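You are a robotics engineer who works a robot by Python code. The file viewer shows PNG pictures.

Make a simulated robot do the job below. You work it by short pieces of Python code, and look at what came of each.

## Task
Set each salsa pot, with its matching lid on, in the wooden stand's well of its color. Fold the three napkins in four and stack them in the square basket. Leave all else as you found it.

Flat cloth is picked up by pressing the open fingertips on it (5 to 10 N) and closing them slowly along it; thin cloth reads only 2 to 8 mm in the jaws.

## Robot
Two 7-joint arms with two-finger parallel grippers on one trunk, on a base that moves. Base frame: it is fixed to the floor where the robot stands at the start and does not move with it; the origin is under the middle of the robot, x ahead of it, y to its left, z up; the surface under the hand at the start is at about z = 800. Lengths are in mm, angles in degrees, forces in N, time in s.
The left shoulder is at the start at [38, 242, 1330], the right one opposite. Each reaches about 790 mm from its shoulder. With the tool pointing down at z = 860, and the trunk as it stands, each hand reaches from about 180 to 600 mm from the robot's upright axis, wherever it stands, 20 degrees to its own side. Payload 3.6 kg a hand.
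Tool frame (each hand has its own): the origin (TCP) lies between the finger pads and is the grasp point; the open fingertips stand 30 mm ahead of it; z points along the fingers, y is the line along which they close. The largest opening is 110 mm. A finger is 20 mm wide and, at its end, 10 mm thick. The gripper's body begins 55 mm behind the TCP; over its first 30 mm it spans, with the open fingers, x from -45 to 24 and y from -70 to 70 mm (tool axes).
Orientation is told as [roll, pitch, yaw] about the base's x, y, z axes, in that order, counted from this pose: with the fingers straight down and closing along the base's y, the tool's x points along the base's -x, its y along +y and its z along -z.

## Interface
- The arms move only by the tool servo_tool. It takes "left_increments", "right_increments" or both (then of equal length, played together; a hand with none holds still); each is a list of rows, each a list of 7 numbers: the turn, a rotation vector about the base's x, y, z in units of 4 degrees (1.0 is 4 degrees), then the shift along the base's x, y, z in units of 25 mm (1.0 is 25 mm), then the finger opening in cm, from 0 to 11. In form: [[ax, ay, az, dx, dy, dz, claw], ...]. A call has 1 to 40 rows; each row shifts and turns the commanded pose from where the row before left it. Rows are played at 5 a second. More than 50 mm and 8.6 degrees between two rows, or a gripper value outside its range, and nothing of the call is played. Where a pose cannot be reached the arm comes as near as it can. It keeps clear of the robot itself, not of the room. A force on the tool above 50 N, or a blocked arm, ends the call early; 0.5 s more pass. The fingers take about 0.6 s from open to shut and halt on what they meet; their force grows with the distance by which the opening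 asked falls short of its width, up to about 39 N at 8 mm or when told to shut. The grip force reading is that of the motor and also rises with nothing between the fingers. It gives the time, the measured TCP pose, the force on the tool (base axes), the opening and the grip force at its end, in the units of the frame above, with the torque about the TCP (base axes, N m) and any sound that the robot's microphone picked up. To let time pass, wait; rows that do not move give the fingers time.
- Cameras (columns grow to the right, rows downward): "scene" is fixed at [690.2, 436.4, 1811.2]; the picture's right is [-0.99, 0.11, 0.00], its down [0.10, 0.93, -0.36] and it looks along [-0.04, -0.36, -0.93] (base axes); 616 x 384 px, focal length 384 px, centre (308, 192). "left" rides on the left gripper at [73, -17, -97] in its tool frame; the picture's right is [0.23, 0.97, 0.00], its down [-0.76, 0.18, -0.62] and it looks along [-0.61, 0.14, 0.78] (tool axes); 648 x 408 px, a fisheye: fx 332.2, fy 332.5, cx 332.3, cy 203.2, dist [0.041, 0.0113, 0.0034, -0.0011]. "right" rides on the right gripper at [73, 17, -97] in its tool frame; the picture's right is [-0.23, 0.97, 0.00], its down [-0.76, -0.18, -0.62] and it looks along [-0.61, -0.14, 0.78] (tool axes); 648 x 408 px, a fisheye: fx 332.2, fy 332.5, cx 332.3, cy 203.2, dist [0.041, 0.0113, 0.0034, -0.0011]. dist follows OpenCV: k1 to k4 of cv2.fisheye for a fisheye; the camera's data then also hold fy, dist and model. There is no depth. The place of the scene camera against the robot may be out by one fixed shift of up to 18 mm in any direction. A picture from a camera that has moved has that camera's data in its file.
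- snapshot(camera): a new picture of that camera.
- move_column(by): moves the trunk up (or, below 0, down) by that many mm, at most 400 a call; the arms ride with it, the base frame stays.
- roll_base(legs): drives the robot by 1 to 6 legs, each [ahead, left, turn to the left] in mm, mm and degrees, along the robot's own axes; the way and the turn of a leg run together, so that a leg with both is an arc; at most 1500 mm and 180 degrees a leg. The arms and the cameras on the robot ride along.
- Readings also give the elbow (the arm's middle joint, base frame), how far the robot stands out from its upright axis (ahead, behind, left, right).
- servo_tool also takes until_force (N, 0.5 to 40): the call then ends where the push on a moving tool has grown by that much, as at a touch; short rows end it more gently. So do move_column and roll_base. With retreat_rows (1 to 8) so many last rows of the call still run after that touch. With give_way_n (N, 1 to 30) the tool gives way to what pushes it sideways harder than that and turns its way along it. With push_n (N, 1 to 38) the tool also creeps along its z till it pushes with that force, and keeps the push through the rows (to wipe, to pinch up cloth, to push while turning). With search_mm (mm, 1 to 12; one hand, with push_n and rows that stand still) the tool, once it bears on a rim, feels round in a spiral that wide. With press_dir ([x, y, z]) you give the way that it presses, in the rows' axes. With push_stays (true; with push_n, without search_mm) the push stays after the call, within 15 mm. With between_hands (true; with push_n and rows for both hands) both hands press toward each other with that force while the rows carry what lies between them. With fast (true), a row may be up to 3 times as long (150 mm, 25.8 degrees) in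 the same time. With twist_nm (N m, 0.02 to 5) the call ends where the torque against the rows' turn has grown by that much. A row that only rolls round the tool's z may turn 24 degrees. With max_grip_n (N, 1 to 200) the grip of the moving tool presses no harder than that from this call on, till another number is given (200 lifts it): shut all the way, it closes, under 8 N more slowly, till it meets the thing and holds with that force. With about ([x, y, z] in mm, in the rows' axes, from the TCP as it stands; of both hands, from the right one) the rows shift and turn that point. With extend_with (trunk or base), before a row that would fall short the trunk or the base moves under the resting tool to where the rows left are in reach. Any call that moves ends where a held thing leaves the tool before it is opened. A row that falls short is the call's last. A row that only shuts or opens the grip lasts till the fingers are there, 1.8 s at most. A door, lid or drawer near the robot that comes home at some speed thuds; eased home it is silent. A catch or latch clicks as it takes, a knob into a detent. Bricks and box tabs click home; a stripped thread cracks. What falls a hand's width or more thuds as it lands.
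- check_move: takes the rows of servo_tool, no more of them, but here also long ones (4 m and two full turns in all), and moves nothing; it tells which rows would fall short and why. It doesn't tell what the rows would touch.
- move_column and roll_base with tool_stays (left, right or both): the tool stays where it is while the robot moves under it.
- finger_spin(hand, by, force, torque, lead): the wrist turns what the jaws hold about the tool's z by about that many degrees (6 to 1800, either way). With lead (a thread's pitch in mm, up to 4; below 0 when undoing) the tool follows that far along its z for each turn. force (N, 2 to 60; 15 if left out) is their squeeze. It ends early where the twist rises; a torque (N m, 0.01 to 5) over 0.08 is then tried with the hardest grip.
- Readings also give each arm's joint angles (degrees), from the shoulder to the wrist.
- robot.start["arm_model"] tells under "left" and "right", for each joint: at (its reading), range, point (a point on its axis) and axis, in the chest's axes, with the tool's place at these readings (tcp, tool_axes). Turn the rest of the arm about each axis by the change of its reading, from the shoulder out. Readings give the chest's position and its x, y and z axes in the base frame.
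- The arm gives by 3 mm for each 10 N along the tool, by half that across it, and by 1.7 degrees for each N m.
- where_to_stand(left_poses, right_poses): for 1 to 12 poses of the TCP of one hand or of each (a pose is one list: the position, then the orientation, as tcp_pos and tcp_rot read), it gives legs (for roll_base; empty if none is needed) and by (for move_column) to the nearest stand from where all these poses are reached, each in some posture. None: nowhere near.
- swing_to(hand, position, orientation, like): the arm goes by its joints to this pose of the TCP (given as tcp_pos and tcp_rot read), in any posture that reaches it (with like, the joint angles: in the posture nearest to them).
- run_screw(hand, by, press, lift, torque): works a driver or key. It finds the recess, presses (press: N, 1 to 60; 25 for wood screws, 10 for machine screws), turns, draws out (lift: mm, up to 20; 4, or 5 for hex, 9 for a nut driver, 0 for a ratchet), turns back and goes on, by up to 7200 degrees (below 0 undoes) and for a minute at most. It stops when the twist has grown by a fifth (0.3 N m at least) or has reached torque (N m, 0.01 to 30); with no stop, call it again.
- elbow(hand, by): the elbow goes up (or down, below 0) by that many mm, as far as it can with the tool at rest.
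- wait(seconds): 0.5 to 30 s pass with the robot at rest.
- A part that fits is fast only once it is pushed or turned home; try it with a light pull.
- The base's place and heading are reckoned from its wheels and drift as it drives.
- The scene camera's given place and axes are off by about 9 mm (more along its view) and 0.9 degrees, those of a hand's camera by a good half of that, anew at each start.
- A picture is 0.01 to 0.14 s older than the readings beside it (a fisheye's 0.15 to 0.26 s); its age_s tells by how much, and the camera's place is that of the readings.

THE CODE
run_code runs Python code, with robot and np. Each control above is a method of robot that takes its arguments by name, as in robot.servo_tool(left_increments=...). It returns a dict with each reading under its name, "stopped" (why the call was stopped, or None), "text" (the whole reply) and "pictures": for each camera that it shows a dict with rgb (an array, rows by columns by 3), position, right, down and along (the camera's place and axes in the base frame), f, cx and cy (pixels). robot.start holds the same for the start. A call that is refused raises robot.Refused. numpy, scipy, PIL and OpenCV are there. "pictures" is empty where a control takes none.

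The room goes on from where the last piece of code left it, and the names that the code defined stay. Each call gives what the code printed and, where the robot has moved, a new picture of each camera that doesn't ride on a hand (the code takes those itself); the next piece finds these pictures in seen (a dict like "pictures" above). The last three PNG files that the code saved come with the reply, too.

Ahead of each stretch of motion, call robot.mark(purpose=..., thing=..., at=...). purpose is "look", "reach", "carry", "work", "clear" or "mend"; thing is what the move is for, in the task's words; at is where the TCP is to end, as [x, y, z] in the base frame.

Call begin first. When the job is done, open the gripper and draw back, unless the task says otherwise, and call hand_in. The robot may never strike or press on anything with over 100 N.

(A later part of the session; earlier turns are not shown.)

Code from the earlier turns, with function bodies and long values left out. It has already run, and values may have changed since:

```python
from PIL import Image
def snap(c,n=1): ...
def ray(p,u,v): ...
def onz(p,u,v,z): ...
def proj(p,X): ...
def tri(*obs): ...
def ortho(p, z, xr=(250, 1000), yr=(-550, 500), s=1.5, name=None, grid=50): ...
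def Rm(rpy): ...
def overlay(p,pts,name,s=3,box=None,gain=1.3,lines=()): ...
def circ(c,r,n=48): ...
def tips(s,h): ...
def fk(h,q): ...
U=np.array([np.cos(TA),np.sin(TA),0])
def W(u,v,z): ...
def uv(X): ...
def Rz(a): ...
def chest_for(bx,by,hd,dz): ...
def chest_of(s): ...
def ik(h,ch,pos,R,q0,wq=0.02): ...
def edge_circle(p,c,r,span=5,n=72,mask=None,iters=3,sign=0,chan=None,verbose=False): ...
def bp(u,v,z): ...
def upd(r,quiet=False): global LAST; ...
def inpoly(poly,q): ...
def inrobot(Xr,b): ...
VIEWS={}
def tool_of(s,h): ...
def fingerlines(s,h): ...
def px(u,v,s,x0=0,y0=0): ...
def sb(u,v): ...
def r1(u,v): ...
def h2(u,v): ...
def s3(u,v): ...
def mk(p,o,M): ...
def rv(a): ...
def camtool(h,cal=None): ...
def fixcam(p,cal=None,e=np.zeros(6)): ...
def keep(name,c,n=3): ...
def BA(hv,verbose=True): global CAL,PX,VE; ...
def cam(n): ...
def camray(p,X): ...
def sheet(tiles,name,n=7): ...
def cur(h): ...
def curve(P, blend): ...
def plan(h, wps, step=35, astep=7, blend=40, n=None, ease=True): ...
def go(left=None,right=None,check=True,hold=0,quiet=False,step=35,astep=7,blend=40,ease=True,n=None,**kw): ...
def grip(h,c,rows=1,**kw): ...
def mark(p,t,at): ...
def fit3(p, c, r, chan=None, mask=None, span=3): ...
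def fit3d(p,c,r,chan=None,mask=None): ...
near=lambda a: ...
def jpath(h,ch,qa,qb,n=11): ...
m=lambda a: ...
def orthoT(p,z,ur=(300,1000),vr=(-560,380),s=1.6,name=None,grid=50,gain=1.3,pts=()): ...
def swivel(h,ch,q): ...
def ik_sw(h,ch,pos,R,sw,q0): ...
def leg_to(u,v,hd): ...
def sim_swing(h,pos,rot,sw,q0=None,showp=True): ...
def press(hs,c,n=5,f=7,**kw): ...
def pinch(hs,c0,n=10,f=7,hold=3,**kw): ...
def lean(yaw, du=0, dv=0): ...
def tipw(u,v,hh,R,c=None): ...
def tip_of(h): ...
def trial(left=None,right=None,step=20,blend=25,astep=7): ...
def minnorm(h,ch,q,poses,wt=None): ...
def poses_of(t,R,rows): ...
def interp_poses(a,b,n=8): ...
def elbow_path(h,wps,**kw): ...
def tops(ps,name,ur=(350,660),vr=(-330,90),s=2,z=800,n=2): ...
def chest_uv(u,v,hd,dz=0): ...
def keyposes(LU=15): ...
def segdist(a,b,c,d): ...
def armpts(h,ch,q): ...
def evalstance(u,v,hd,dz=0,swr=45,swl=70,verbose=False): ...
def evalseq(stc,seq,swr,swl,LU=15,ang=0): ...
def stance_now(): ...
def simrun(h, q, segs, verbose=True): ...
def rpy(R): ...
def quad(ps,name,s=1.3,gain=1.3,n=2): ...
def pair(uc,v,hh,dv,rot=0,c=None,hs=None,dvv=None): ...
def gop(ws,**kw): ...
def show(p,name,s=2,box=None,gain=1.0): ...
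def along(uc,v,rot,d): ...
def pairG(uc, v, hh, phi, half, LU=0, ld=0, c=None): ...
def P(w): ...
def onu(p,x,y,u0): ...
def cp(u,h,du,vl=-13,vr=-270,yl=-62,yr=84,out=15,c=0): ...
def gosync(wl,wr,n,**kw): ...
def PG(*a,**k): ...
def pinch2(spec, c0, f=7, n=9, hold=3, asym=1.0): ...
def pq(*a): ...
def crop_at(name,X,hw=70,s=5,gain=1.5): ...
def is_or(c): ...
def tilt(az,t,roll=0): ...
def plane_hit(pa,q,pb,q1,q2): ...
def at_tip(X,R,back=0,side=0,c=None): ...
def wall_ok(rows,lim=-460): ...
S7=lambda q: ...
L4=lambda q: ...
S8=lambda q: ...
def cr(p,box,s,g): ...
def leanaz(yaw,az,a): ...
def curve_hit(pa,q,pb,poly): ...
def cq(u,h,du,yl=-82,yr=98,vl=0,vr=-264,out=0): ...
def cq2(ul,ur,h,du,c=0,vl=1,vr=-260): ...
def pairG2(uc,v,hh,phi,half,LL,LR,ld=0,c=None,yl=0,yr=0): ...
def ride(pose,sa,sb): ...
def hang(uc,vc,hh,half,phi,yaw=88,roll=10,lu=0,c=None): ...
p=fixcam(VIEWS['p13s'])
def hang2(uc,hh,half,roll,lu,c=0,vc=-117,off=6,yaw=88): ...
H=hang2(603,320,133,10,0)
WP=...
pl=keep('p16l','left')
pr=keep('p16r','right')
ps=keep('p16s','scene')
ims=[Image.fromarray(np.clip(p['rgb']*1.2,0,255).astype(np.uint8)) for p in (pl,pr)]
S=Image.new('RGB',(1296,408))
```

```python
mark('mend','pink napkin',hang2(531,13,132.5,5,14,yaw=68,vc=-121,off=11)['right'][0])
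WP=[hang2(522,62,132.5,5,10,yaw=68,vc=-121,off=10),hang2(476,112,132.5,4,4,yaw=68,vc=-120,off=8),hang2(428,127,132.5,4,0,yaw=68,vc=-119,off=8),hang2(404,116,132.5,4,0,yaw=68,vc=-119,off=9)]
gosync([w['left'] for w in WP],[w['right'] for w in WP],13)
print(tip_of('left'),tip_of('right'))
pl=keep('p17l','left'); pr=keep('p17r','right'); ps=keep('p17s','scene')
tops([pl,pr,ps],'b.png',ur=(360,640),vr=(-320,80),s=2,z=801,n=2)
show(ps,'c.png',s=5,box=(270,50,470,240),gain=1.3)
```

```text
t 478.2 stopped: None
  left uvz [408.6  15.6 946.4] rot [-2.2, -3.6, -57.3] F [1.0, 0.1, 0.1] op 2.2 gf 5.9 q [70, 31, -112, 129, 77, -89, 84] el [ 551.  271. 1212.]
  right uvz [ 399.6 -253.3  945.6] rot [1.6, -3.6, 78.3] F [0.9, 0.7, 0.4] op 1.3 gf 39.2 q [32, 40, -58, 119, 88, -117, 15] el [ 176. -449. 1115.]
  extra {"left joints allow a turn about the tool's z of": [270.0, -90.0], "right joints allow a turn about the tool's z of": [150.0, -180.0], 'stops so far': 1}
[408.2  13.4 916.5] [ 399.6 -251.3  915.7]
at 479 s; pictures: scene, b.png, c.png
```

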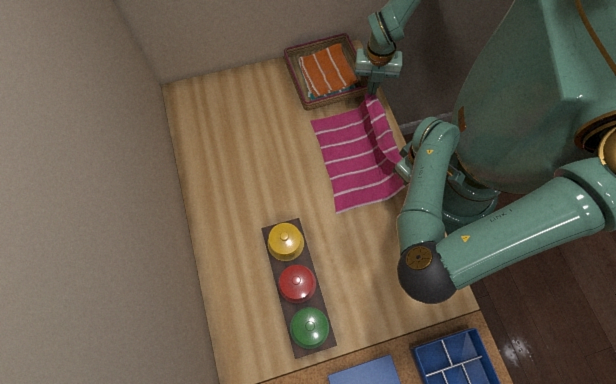

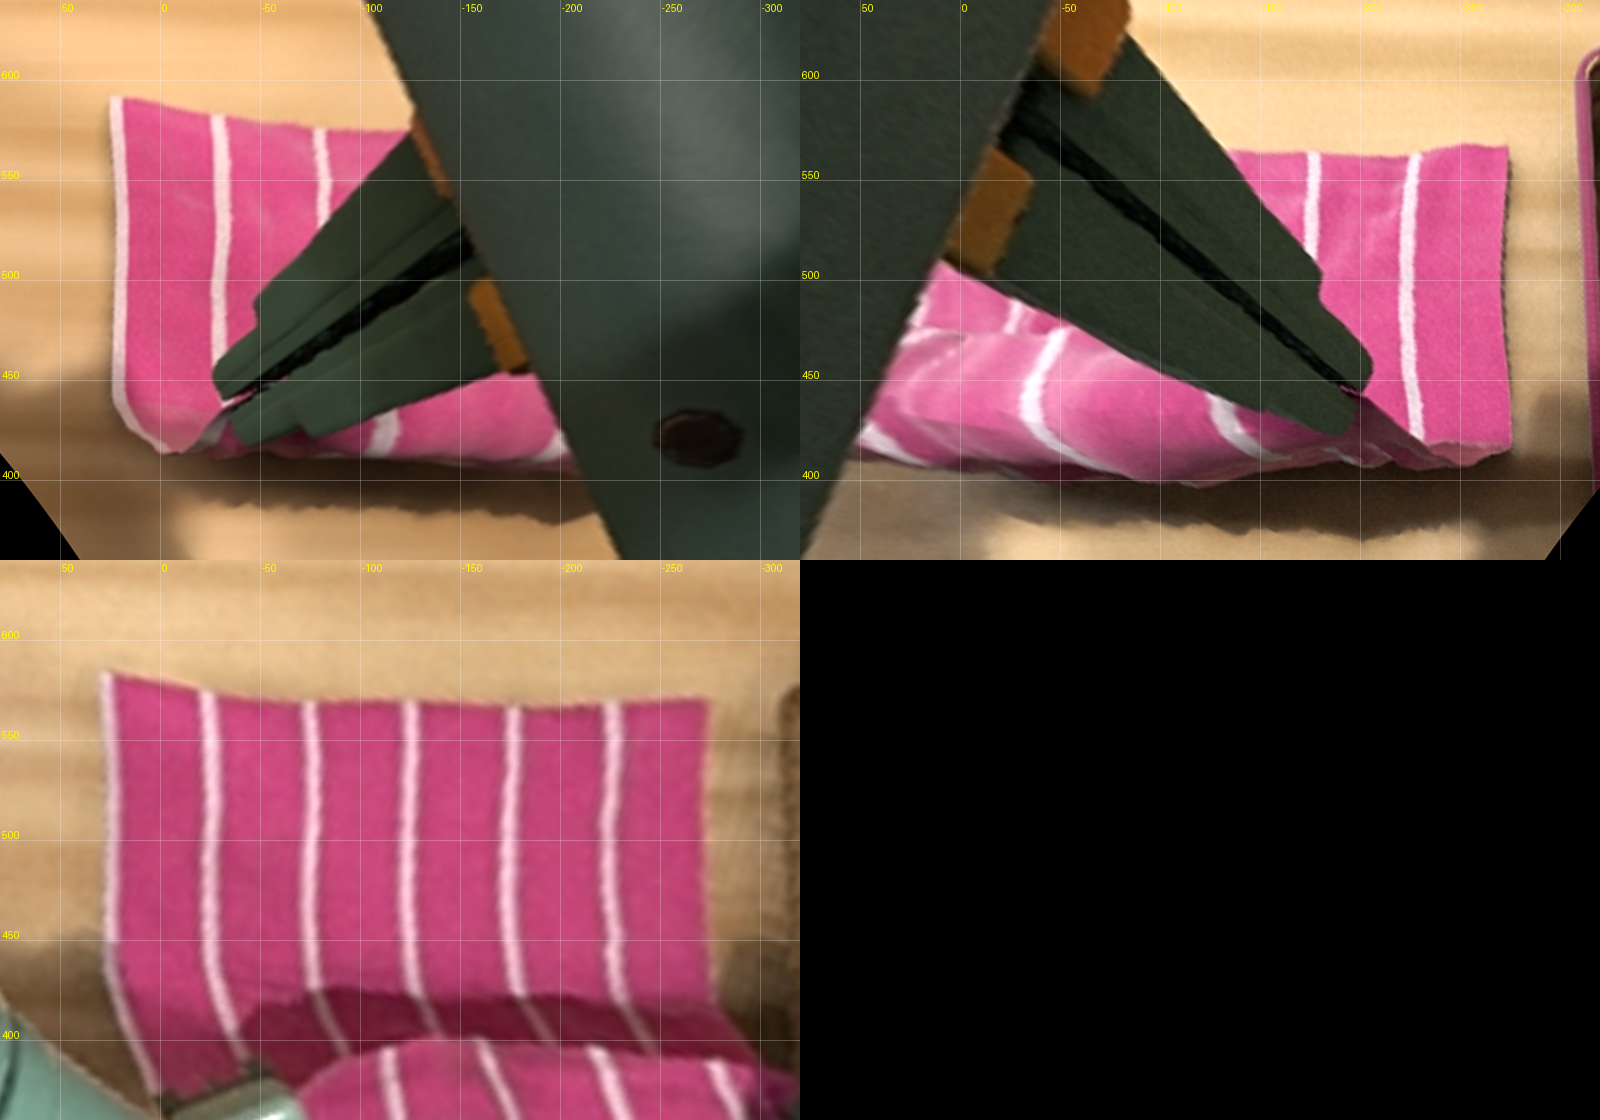

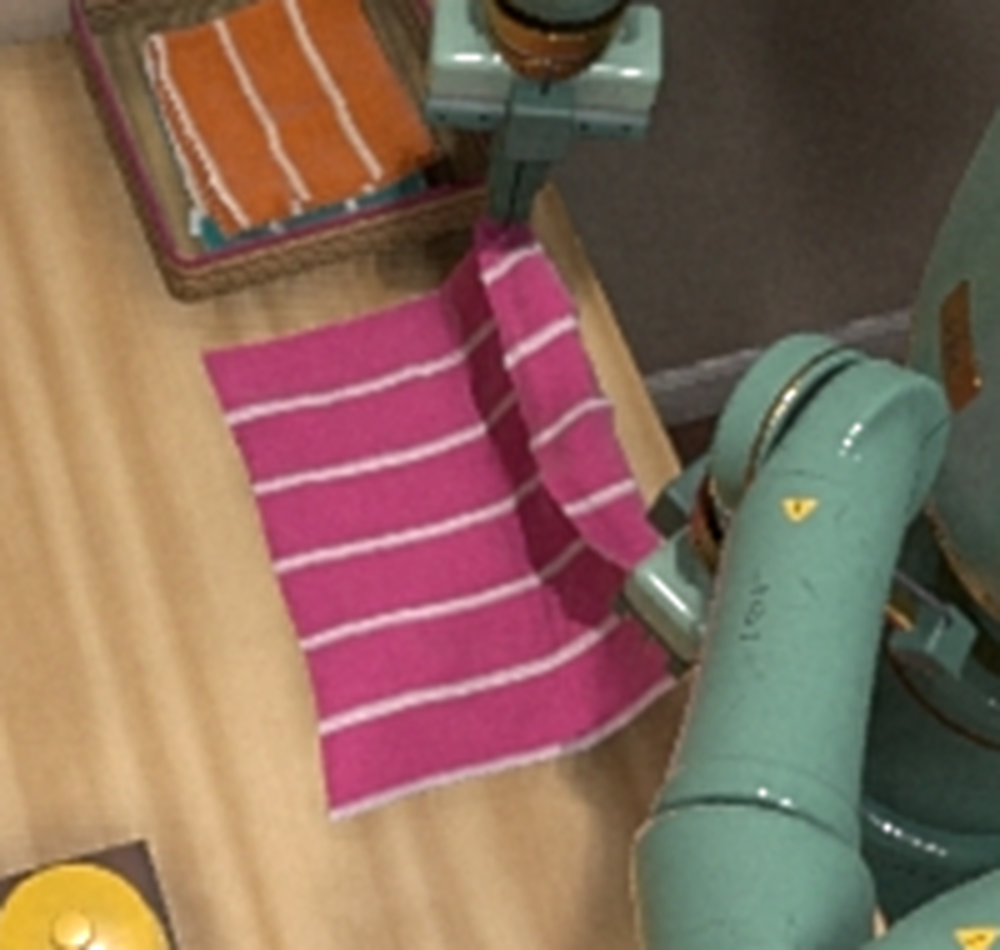

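```python
mark('work','pink napkin',hang2(531,13,132.5,5,14,yaw=68,vc=-121,off=15)['right'][0])
WP=[hang2(460,104,132.5,4,4,yaw=68,vc=-120,off=11),hang2(502,75,132.5,5,9,yaw=68,vc=-121,off=13),hang2(526,37,132.5,5,13,yaw=68,vc=-122,off=15),hang2(531,15,132.5,5,14,yaw=68,vc=-122,off=15)]
gosync([w['left'] for w in WP],[w['right'] for w in WP],13)
print(tip_of('left'),tip_of('right'))
pl=keep('p18l','left'); pr=keep('p18r','right'); ps=keep('p18s','scene')
ims=[Image.fromarray(np.clip(p['rgb']*1.2,0,255).astype(np.uint8)) for p in (pl,pr)]
S=Image.new('RGB',(1296,408))
for i,im in enumerate(ims): S.paste(im,(i*648,0))
S.resize((1728,544),Image.LANCZOS).save('a.png')
tops([pl,pr,ps],'b.png',ur=(380,660),vr=(-320,80),s=2,z=803,n=2)
show(ps,'c.png',s=5,box=(270,50,470,240),gain=1.3)
```

```text
t 481.6 stopped: None
  left uvz [545.3  12.9 843.4] rot [-14.3, 0.5, -57.8] F [1.1, 0.0, 0.3] op 2.2 gf 5.8 q [62, 30, -103, 84, 98, -69, 26] el [ 536.  271. 1179.]
  right uvz [ 531.3 -257.5  844.2] rot [14.9, 0.5, 78.1] F [0.2, 0.8, 0.7] op 1.3 gf 38.8 q [46, 10, -57, 54, 85, -109, -17] el [ 306. -334. 1111.]
  extra {"left joints allow a turn about the tool's z of": [200.0, -150.0], "right joints allow a turn about the tool's z of": [190.0, -150.0], 'stops so far': 1}
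[538.3  10.4 814.3] [ 524.1 -254.8  815.2]
at 482 s; pictures: scene, a.png, b.png, c.png
```

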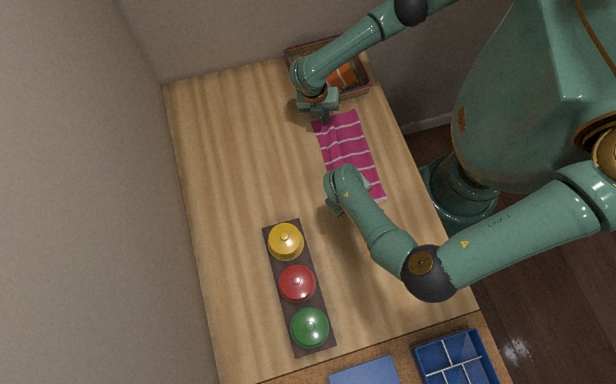

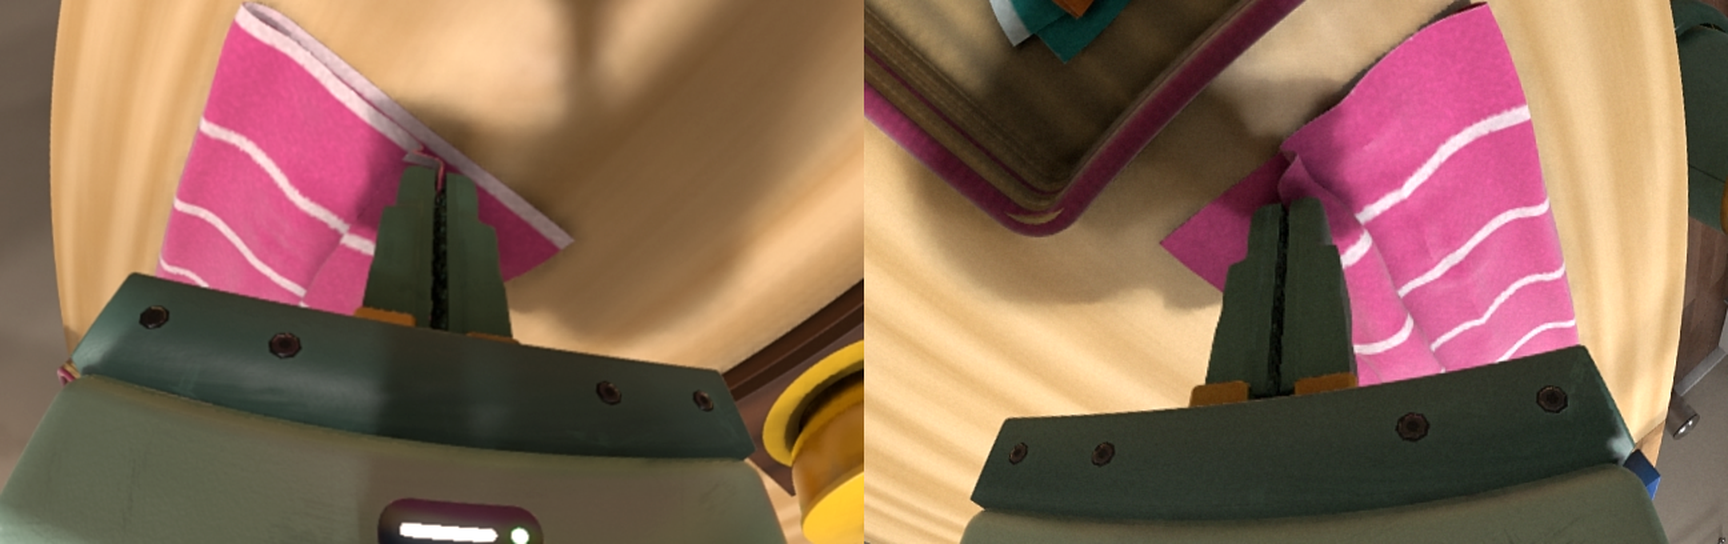

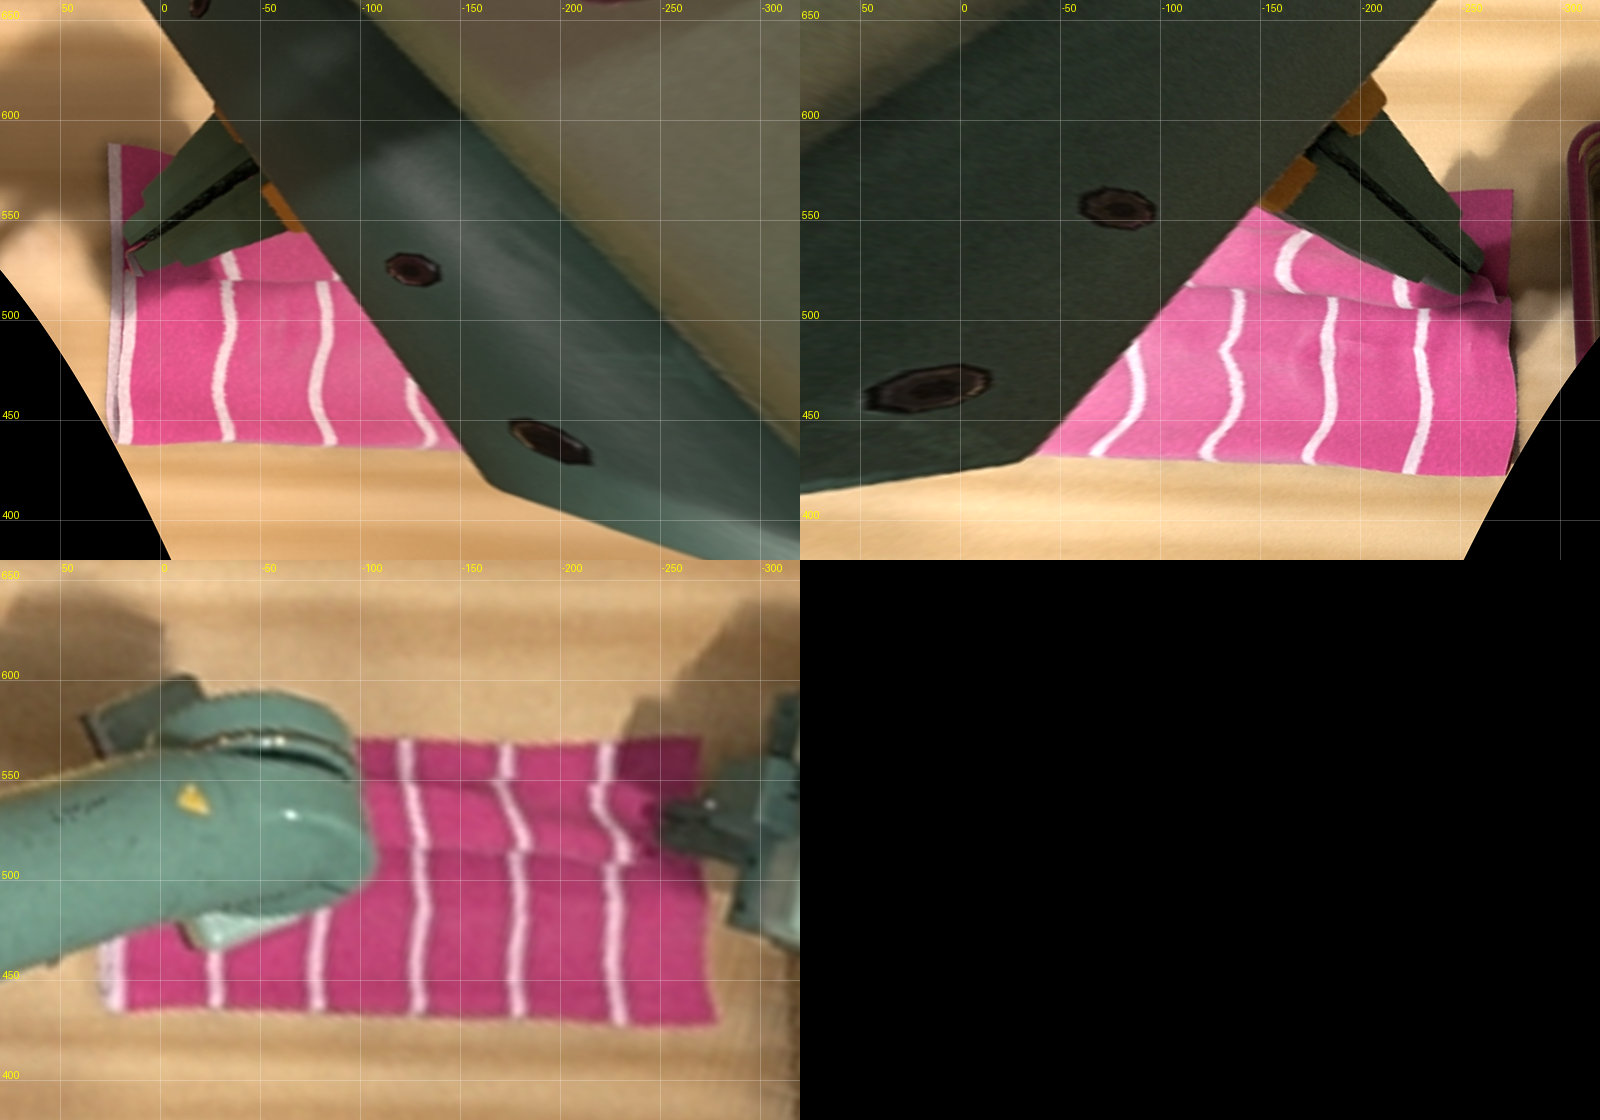

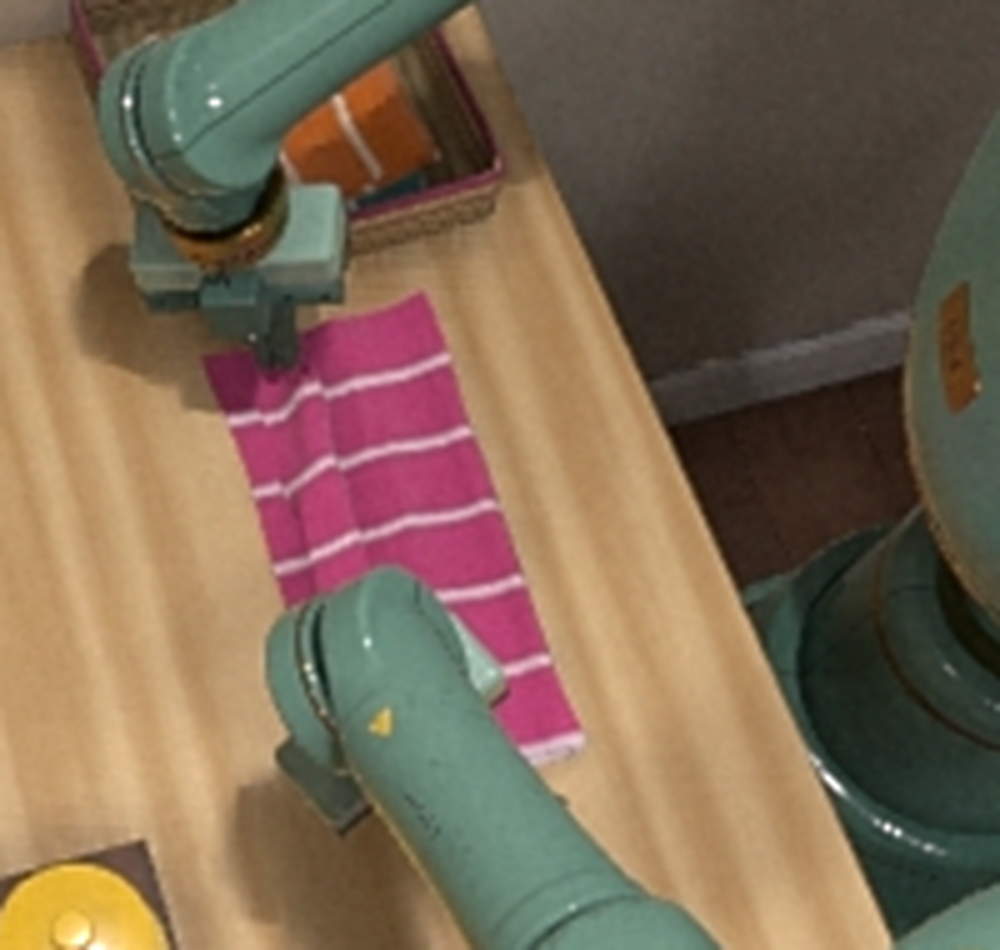

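```python
mark('mend','pink napkin',hang2(539,13,132.5,5,14,yaw=68,vc=-121,off=15)['right'][0])
WP=[hang2(500,72,132.5,5,8,yaw=68,vc=-121,off=13),hang2(450,115,132.5,4,2,yaw=68,vc=-120,off=12),hang2(412,116,132.5,4,0,yaw=68,vc=-120,off=12)]
gosync([w['left'] for w in WP],[w['right'] for w in WP],10)
WP=[hang2(425,104,132.5,4,2,yaw=68,vc=-120,off=13),hang2(455,76,132.5,4,6,yaw=68,vc=-120,off=14),hang2(490,43,132.5,5,11,yaw=68,vc=-121,off=15),hang2(518,20,132.5,5,14,yaw=68,vc=-121,off=15),hang2(537,14,132.5,5,15,yaw=68,vc=-121,off=15)]
gosync([w['left'] for w in WP],[w['right'] for w in WP],13)
print(tip_of('left'),tip_of('right'))
pl=keep('p19l','left'); pr=keep('p19r','right'); ps=keep('p19s','scene')
ims=[Image.fromarray(np.clip(p['rgb']*1.2,0,255).astype(np.uint8)) for p in (pl,pr)]
S=Image.new('RGB',(1296,408))
for i,im in enumerate(ims): S.paste(im,(i*648,0))
S.resize((1728,544),Image.LANCZOS).save('a.png')
tops([pl,pr,ps],'b.png',ur=(380,660),vr=(-320,80),s=2,z=803,n=2)
show(ps,'c.png',s=5,box=(270,50,470,240),gain=1.3)
```

```text
t 484.1 stopped: None
  left uvz [417.5  15.  946. ] rot [-1.9, -3.6, -57.8] F [0.9, -0.3, 0.1] op 2.2 gf 6.5 q [72, 31, -113, 128, 78, -87, 82] el [ 554.  270. 1218.]
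  right uvz [ 406.3 -254.7  945.6] rot [1.5, -3.7, 78.1] F [0.9, 0.7, 0.5] op 1.3 gf 39.2 q [32, 40, -57, 118, 89, -118, 14] el [ 179. -447. 1114.]
  extra {"left joints allow a turn about the tool's z of": [270.0, -90.0], "right joints allow a turn about the tool's z of": [150.0, -180.0], 'stops so far': 1}
t 487.5 stopped: None
  left uvz [552.8  14.  842.5] rot [-15.6, 0.7, -57.8] F [0.7, 0.0, 0.3] op 2.2 gf 6.1 q [63, 30, -104, 82, 102, -68, 23] el [ 537.  267. 1181.]
  right uvz [ 535.9 -256.   842.9] rot [15.4, 0.7, 78.8] F [0.4, 0.8, 0.4] op 1.3 gf 39.3 q [46, 8, -57, 51, 84, -109, -19] el [ 313. -326. 1114.]
  extra {"left joints allow a turn about the tool's z of": [190.0, -170.0], "right joints allow a turn about the tool's z of": [190.0, -150.0], 'stops so far': 1}
[545.2  11.3 813.6] [ 528.3 -253.4  814. ]
at 487 s; pictures: scene, a.png, b.png, c.png
```

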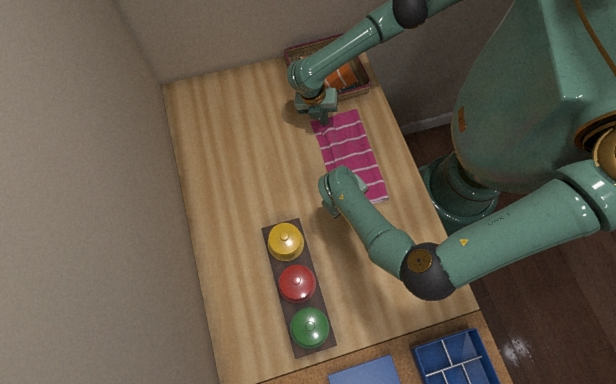

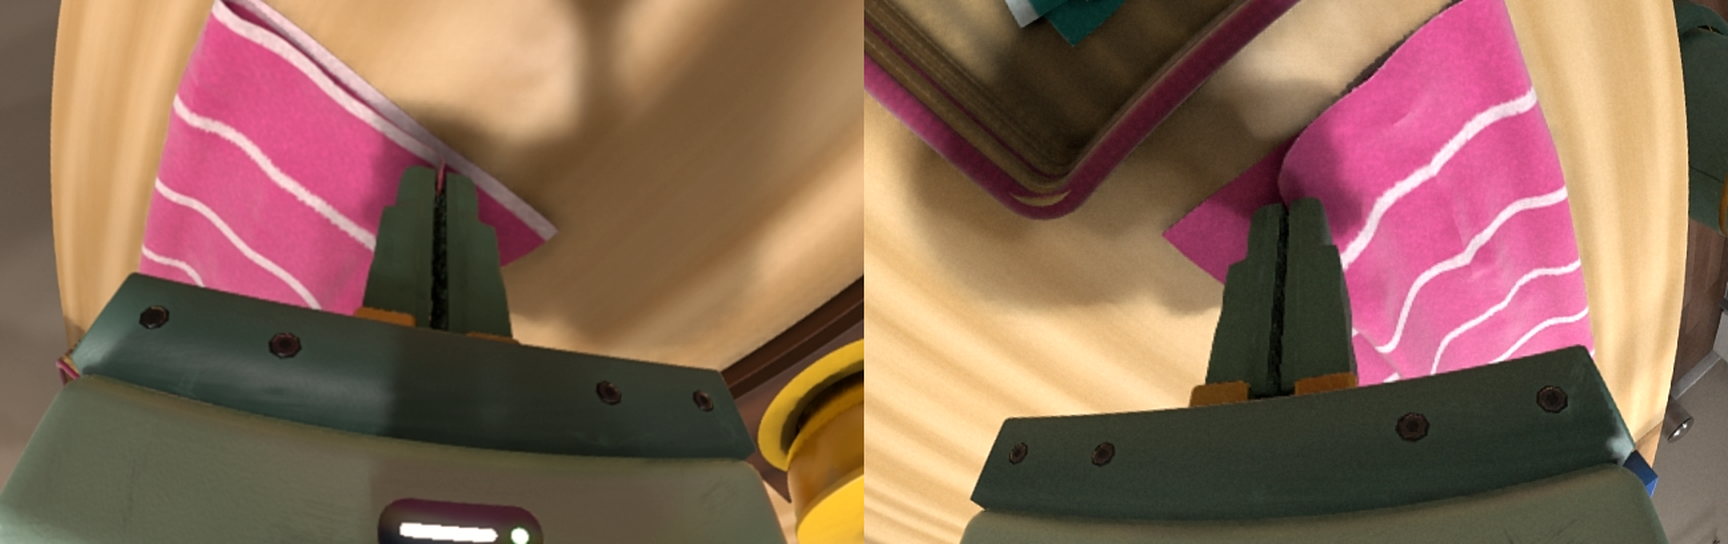

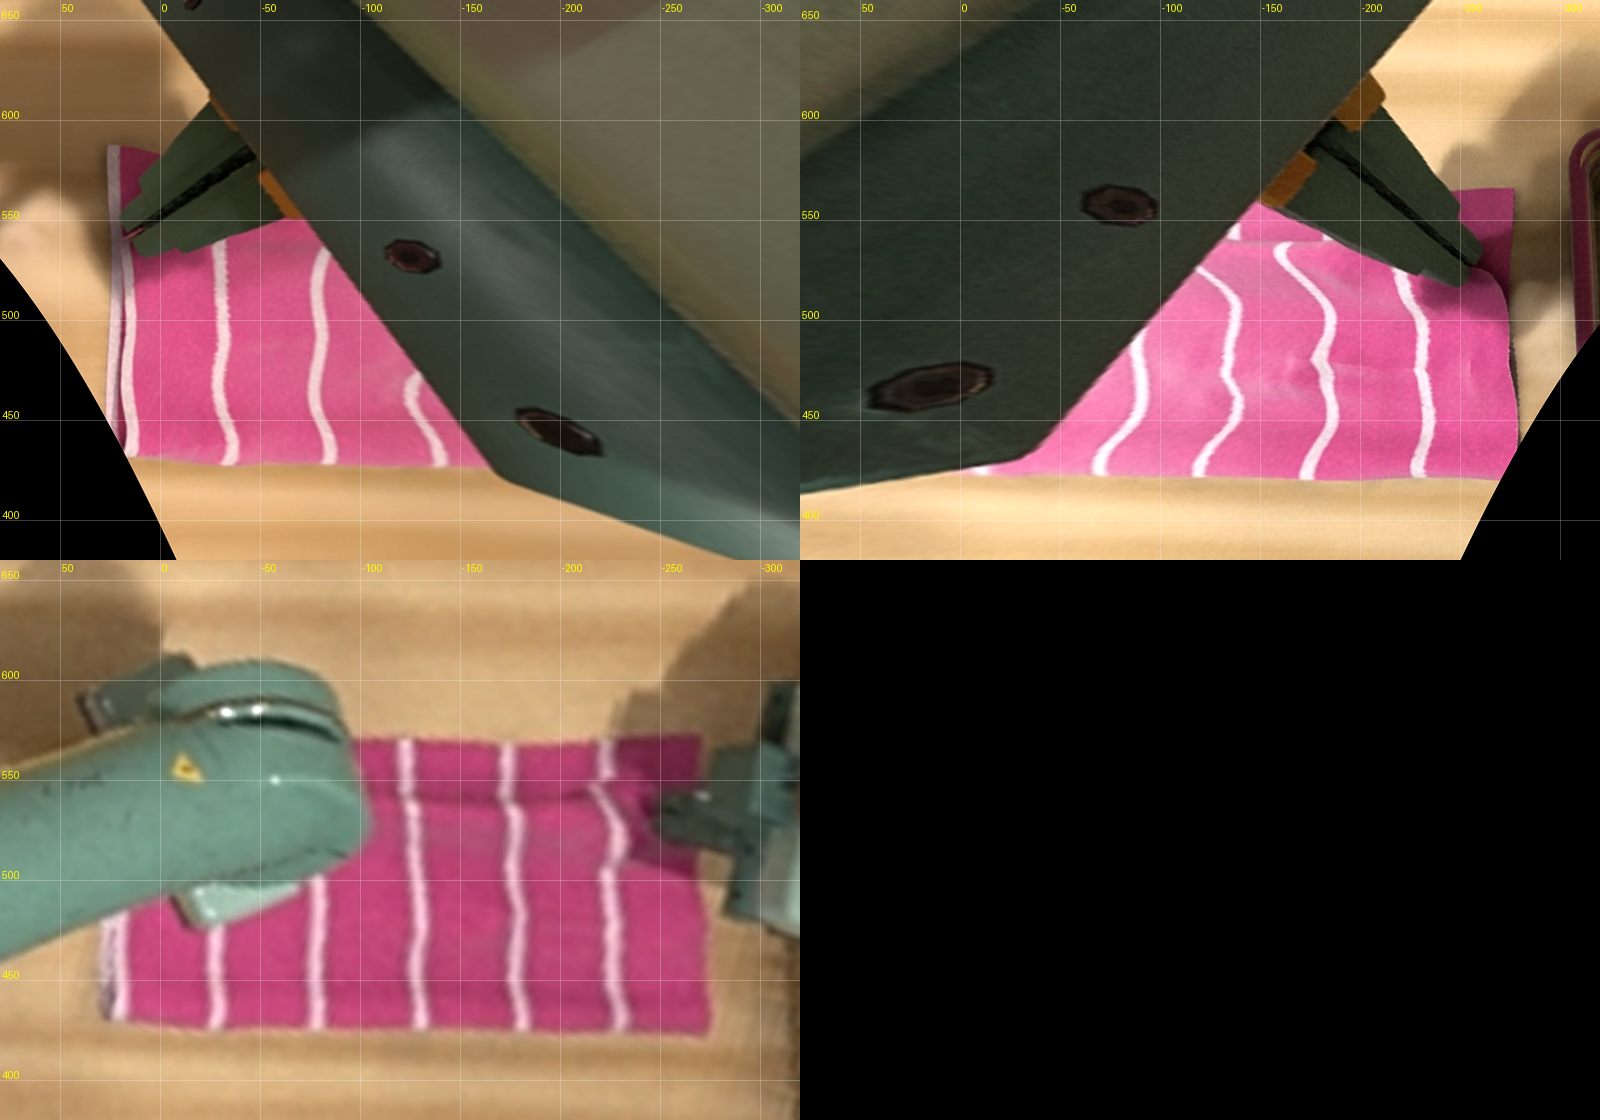

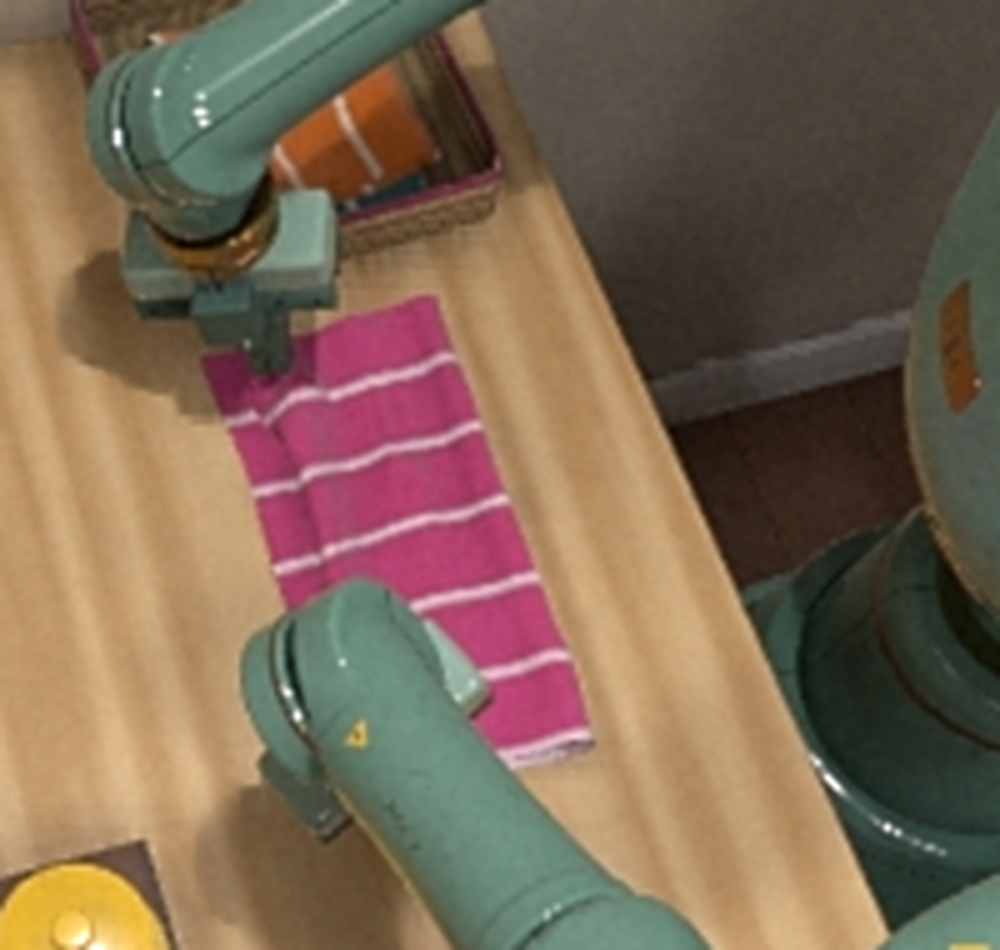

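```python
fr=fixcam(VIEWS['p19r']); fs=fixcam(VIEWS['p19s']); fl=fixcam(VIEWS['p19l'])
print(uv(fr['position']),uv(fs['position']),uv(fl['position']))
def atz(p,u,v,z0,z):
    c=p['position']; X=W(u,v,z0); return uv(c+(X-c)*(z-c[2])/(z0-c[2]))
for z in (803,810,815,820,825): print(z,atz(fr,538,-160,803,z)+[4,6,0],atz(fs,540,-174,803,z))
tops([VIEWS['p19s']],'a.png',ur=(400,600),vr=(-300,0),s=5,z=803,n=1)
show(VIEWS['p19r'],'b.png',s=5,box=(330,0,600,300),gain=1.2)
```

```text
[ 510.3 -328.8  940.5] [ 752.7  321.2 1797.6] [540.1  84.8 945.2]
803 [ 542. -154.  803.] [ 540. -174.  803.]
810 [ 540.6 -162.6  810. ] [ 541.5 -170.5  810. ]
815 [ 539.6 -168.7  815. ] [ 542.6 -168.   815. ]
820 [ 538.6 -174.9  820. ] [ 543.6 -165.5  820. ]
825 [ 537.6 -181.   825. ] [ 544.7 -163.   825. ]
at 487 s; pictures: a.png, b.png
```

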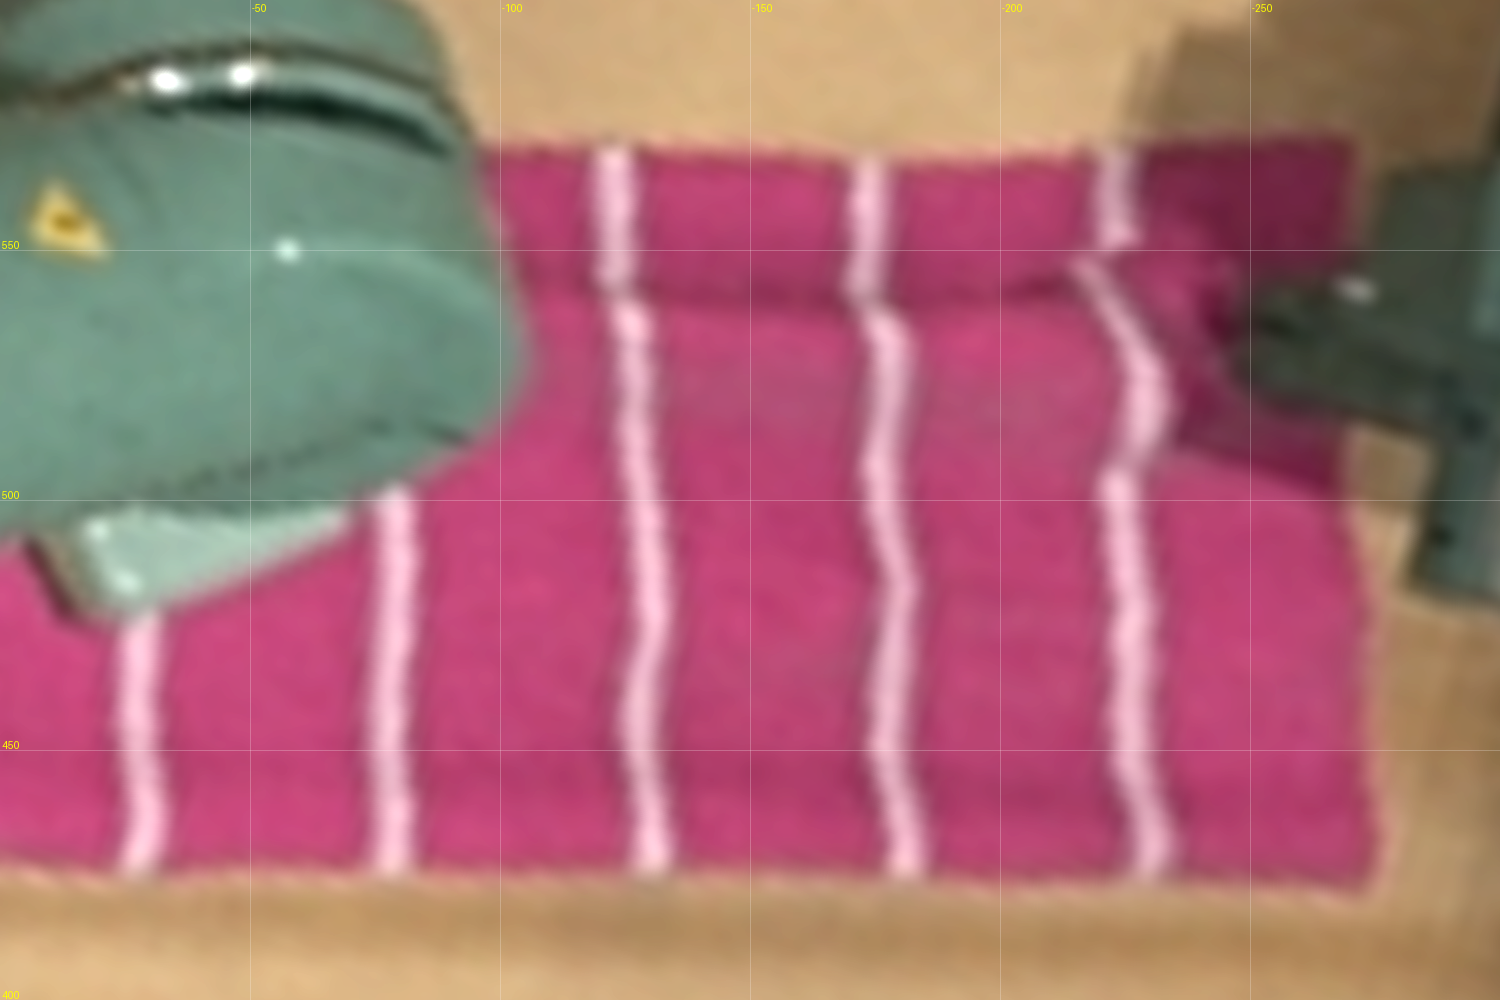

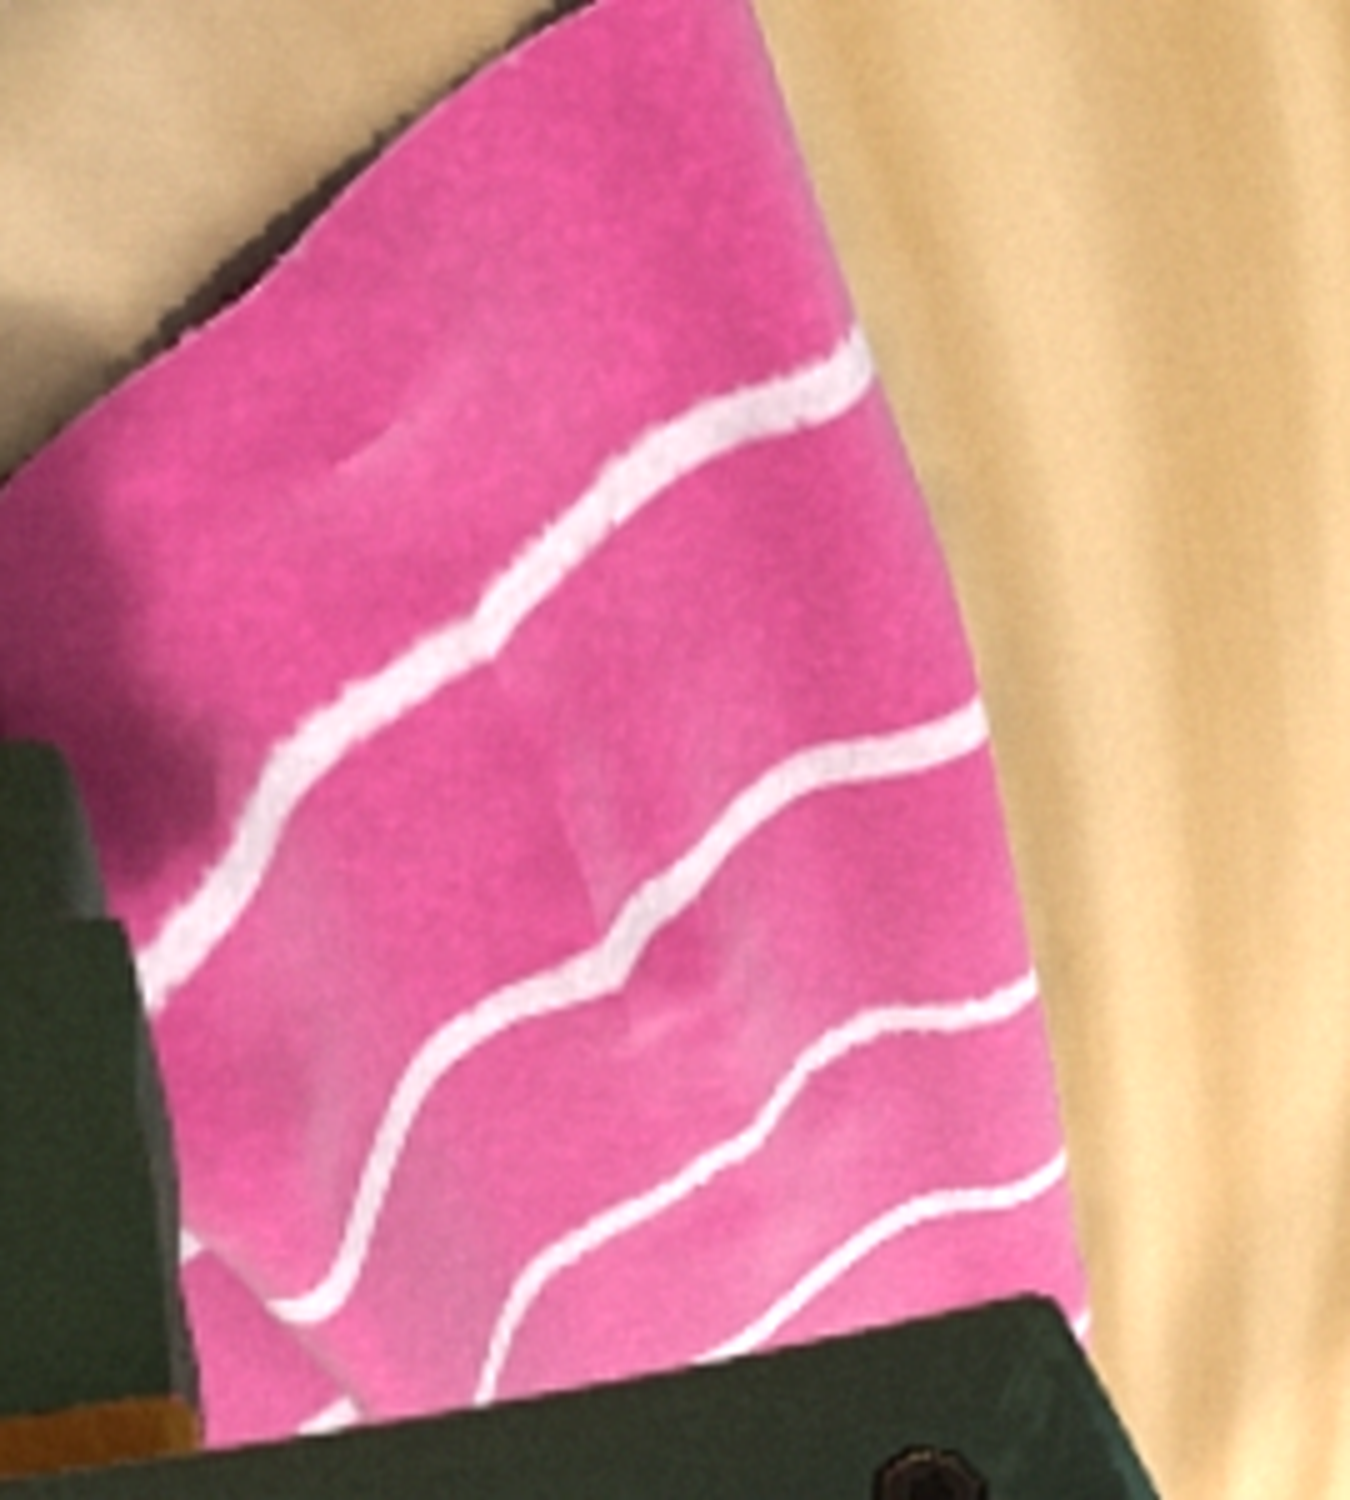

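```python
WP=[hang2(524,30,132.5,11,15,yaw=72,vc=-121,off=15),hang2(508,44,132.5,18,15,yaw=76,vc=-121,off=15)]
gosync([w['left'] for w in WP],[w['right'] for w in WP],6)
print(tip_of('left'),tip_of('right'))
def look3(tag,ur=(380,660),vr=(-320,80),z=803):
    pl=keep(tag+'l','left'); pr=keep(tag+'r','right'); ps=keep(tag+'s','scene')
    ims=[Image.fromarray(np.clip(p['rgb']*1.2,0,255).astype(np.uint8)) for p in (pl,pr)]
    S=Image.new('RGB',(1296,408))
    for i,im in enumerate(ims): S.paste(im,(i*648,0))
    S.resize((1728,544),Image.LANCZOS).save('a.png')
    tops([pl,pr,ps],'b.png',ur=ur,vr=vr,s=2,z=z,n=2)
    show(ps,'c.png',s=5,box=(270,50,470,240),gain=1.3)
look3('p20')
```

```text
t 489.0 stopped: None
  left uvz [523.   20.9 872. ] rot [-19.1, -13.4, -63.6] F [0.9, 0.2, 0.0] op 2.2 gf 6.1 q [60, 41, -99, 97, 96, -58, 12] el [ 524.  327. 1186.]
  right uvz [ 508.9 -262.7  871.5] rot [19.5, -13.5, 83.6] F [0.4, 0.6, 0.5] op 1.3 gf 39.2 q [42, 17, -50, 64, 98, -115, -25] el [ 277. -367. 1104.]
  extra {"left joints allow a turn about the tool's z of": [180.0, -160.0], "right joints allow a turn about the tool's z of": [200.0, -140.0], 'stops so far': 1}
[515.4  11.9 844.4] [ 501.2 -253.5  844. ]
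at 489 s; pictures: scene, a.png, b.png, c.png
```

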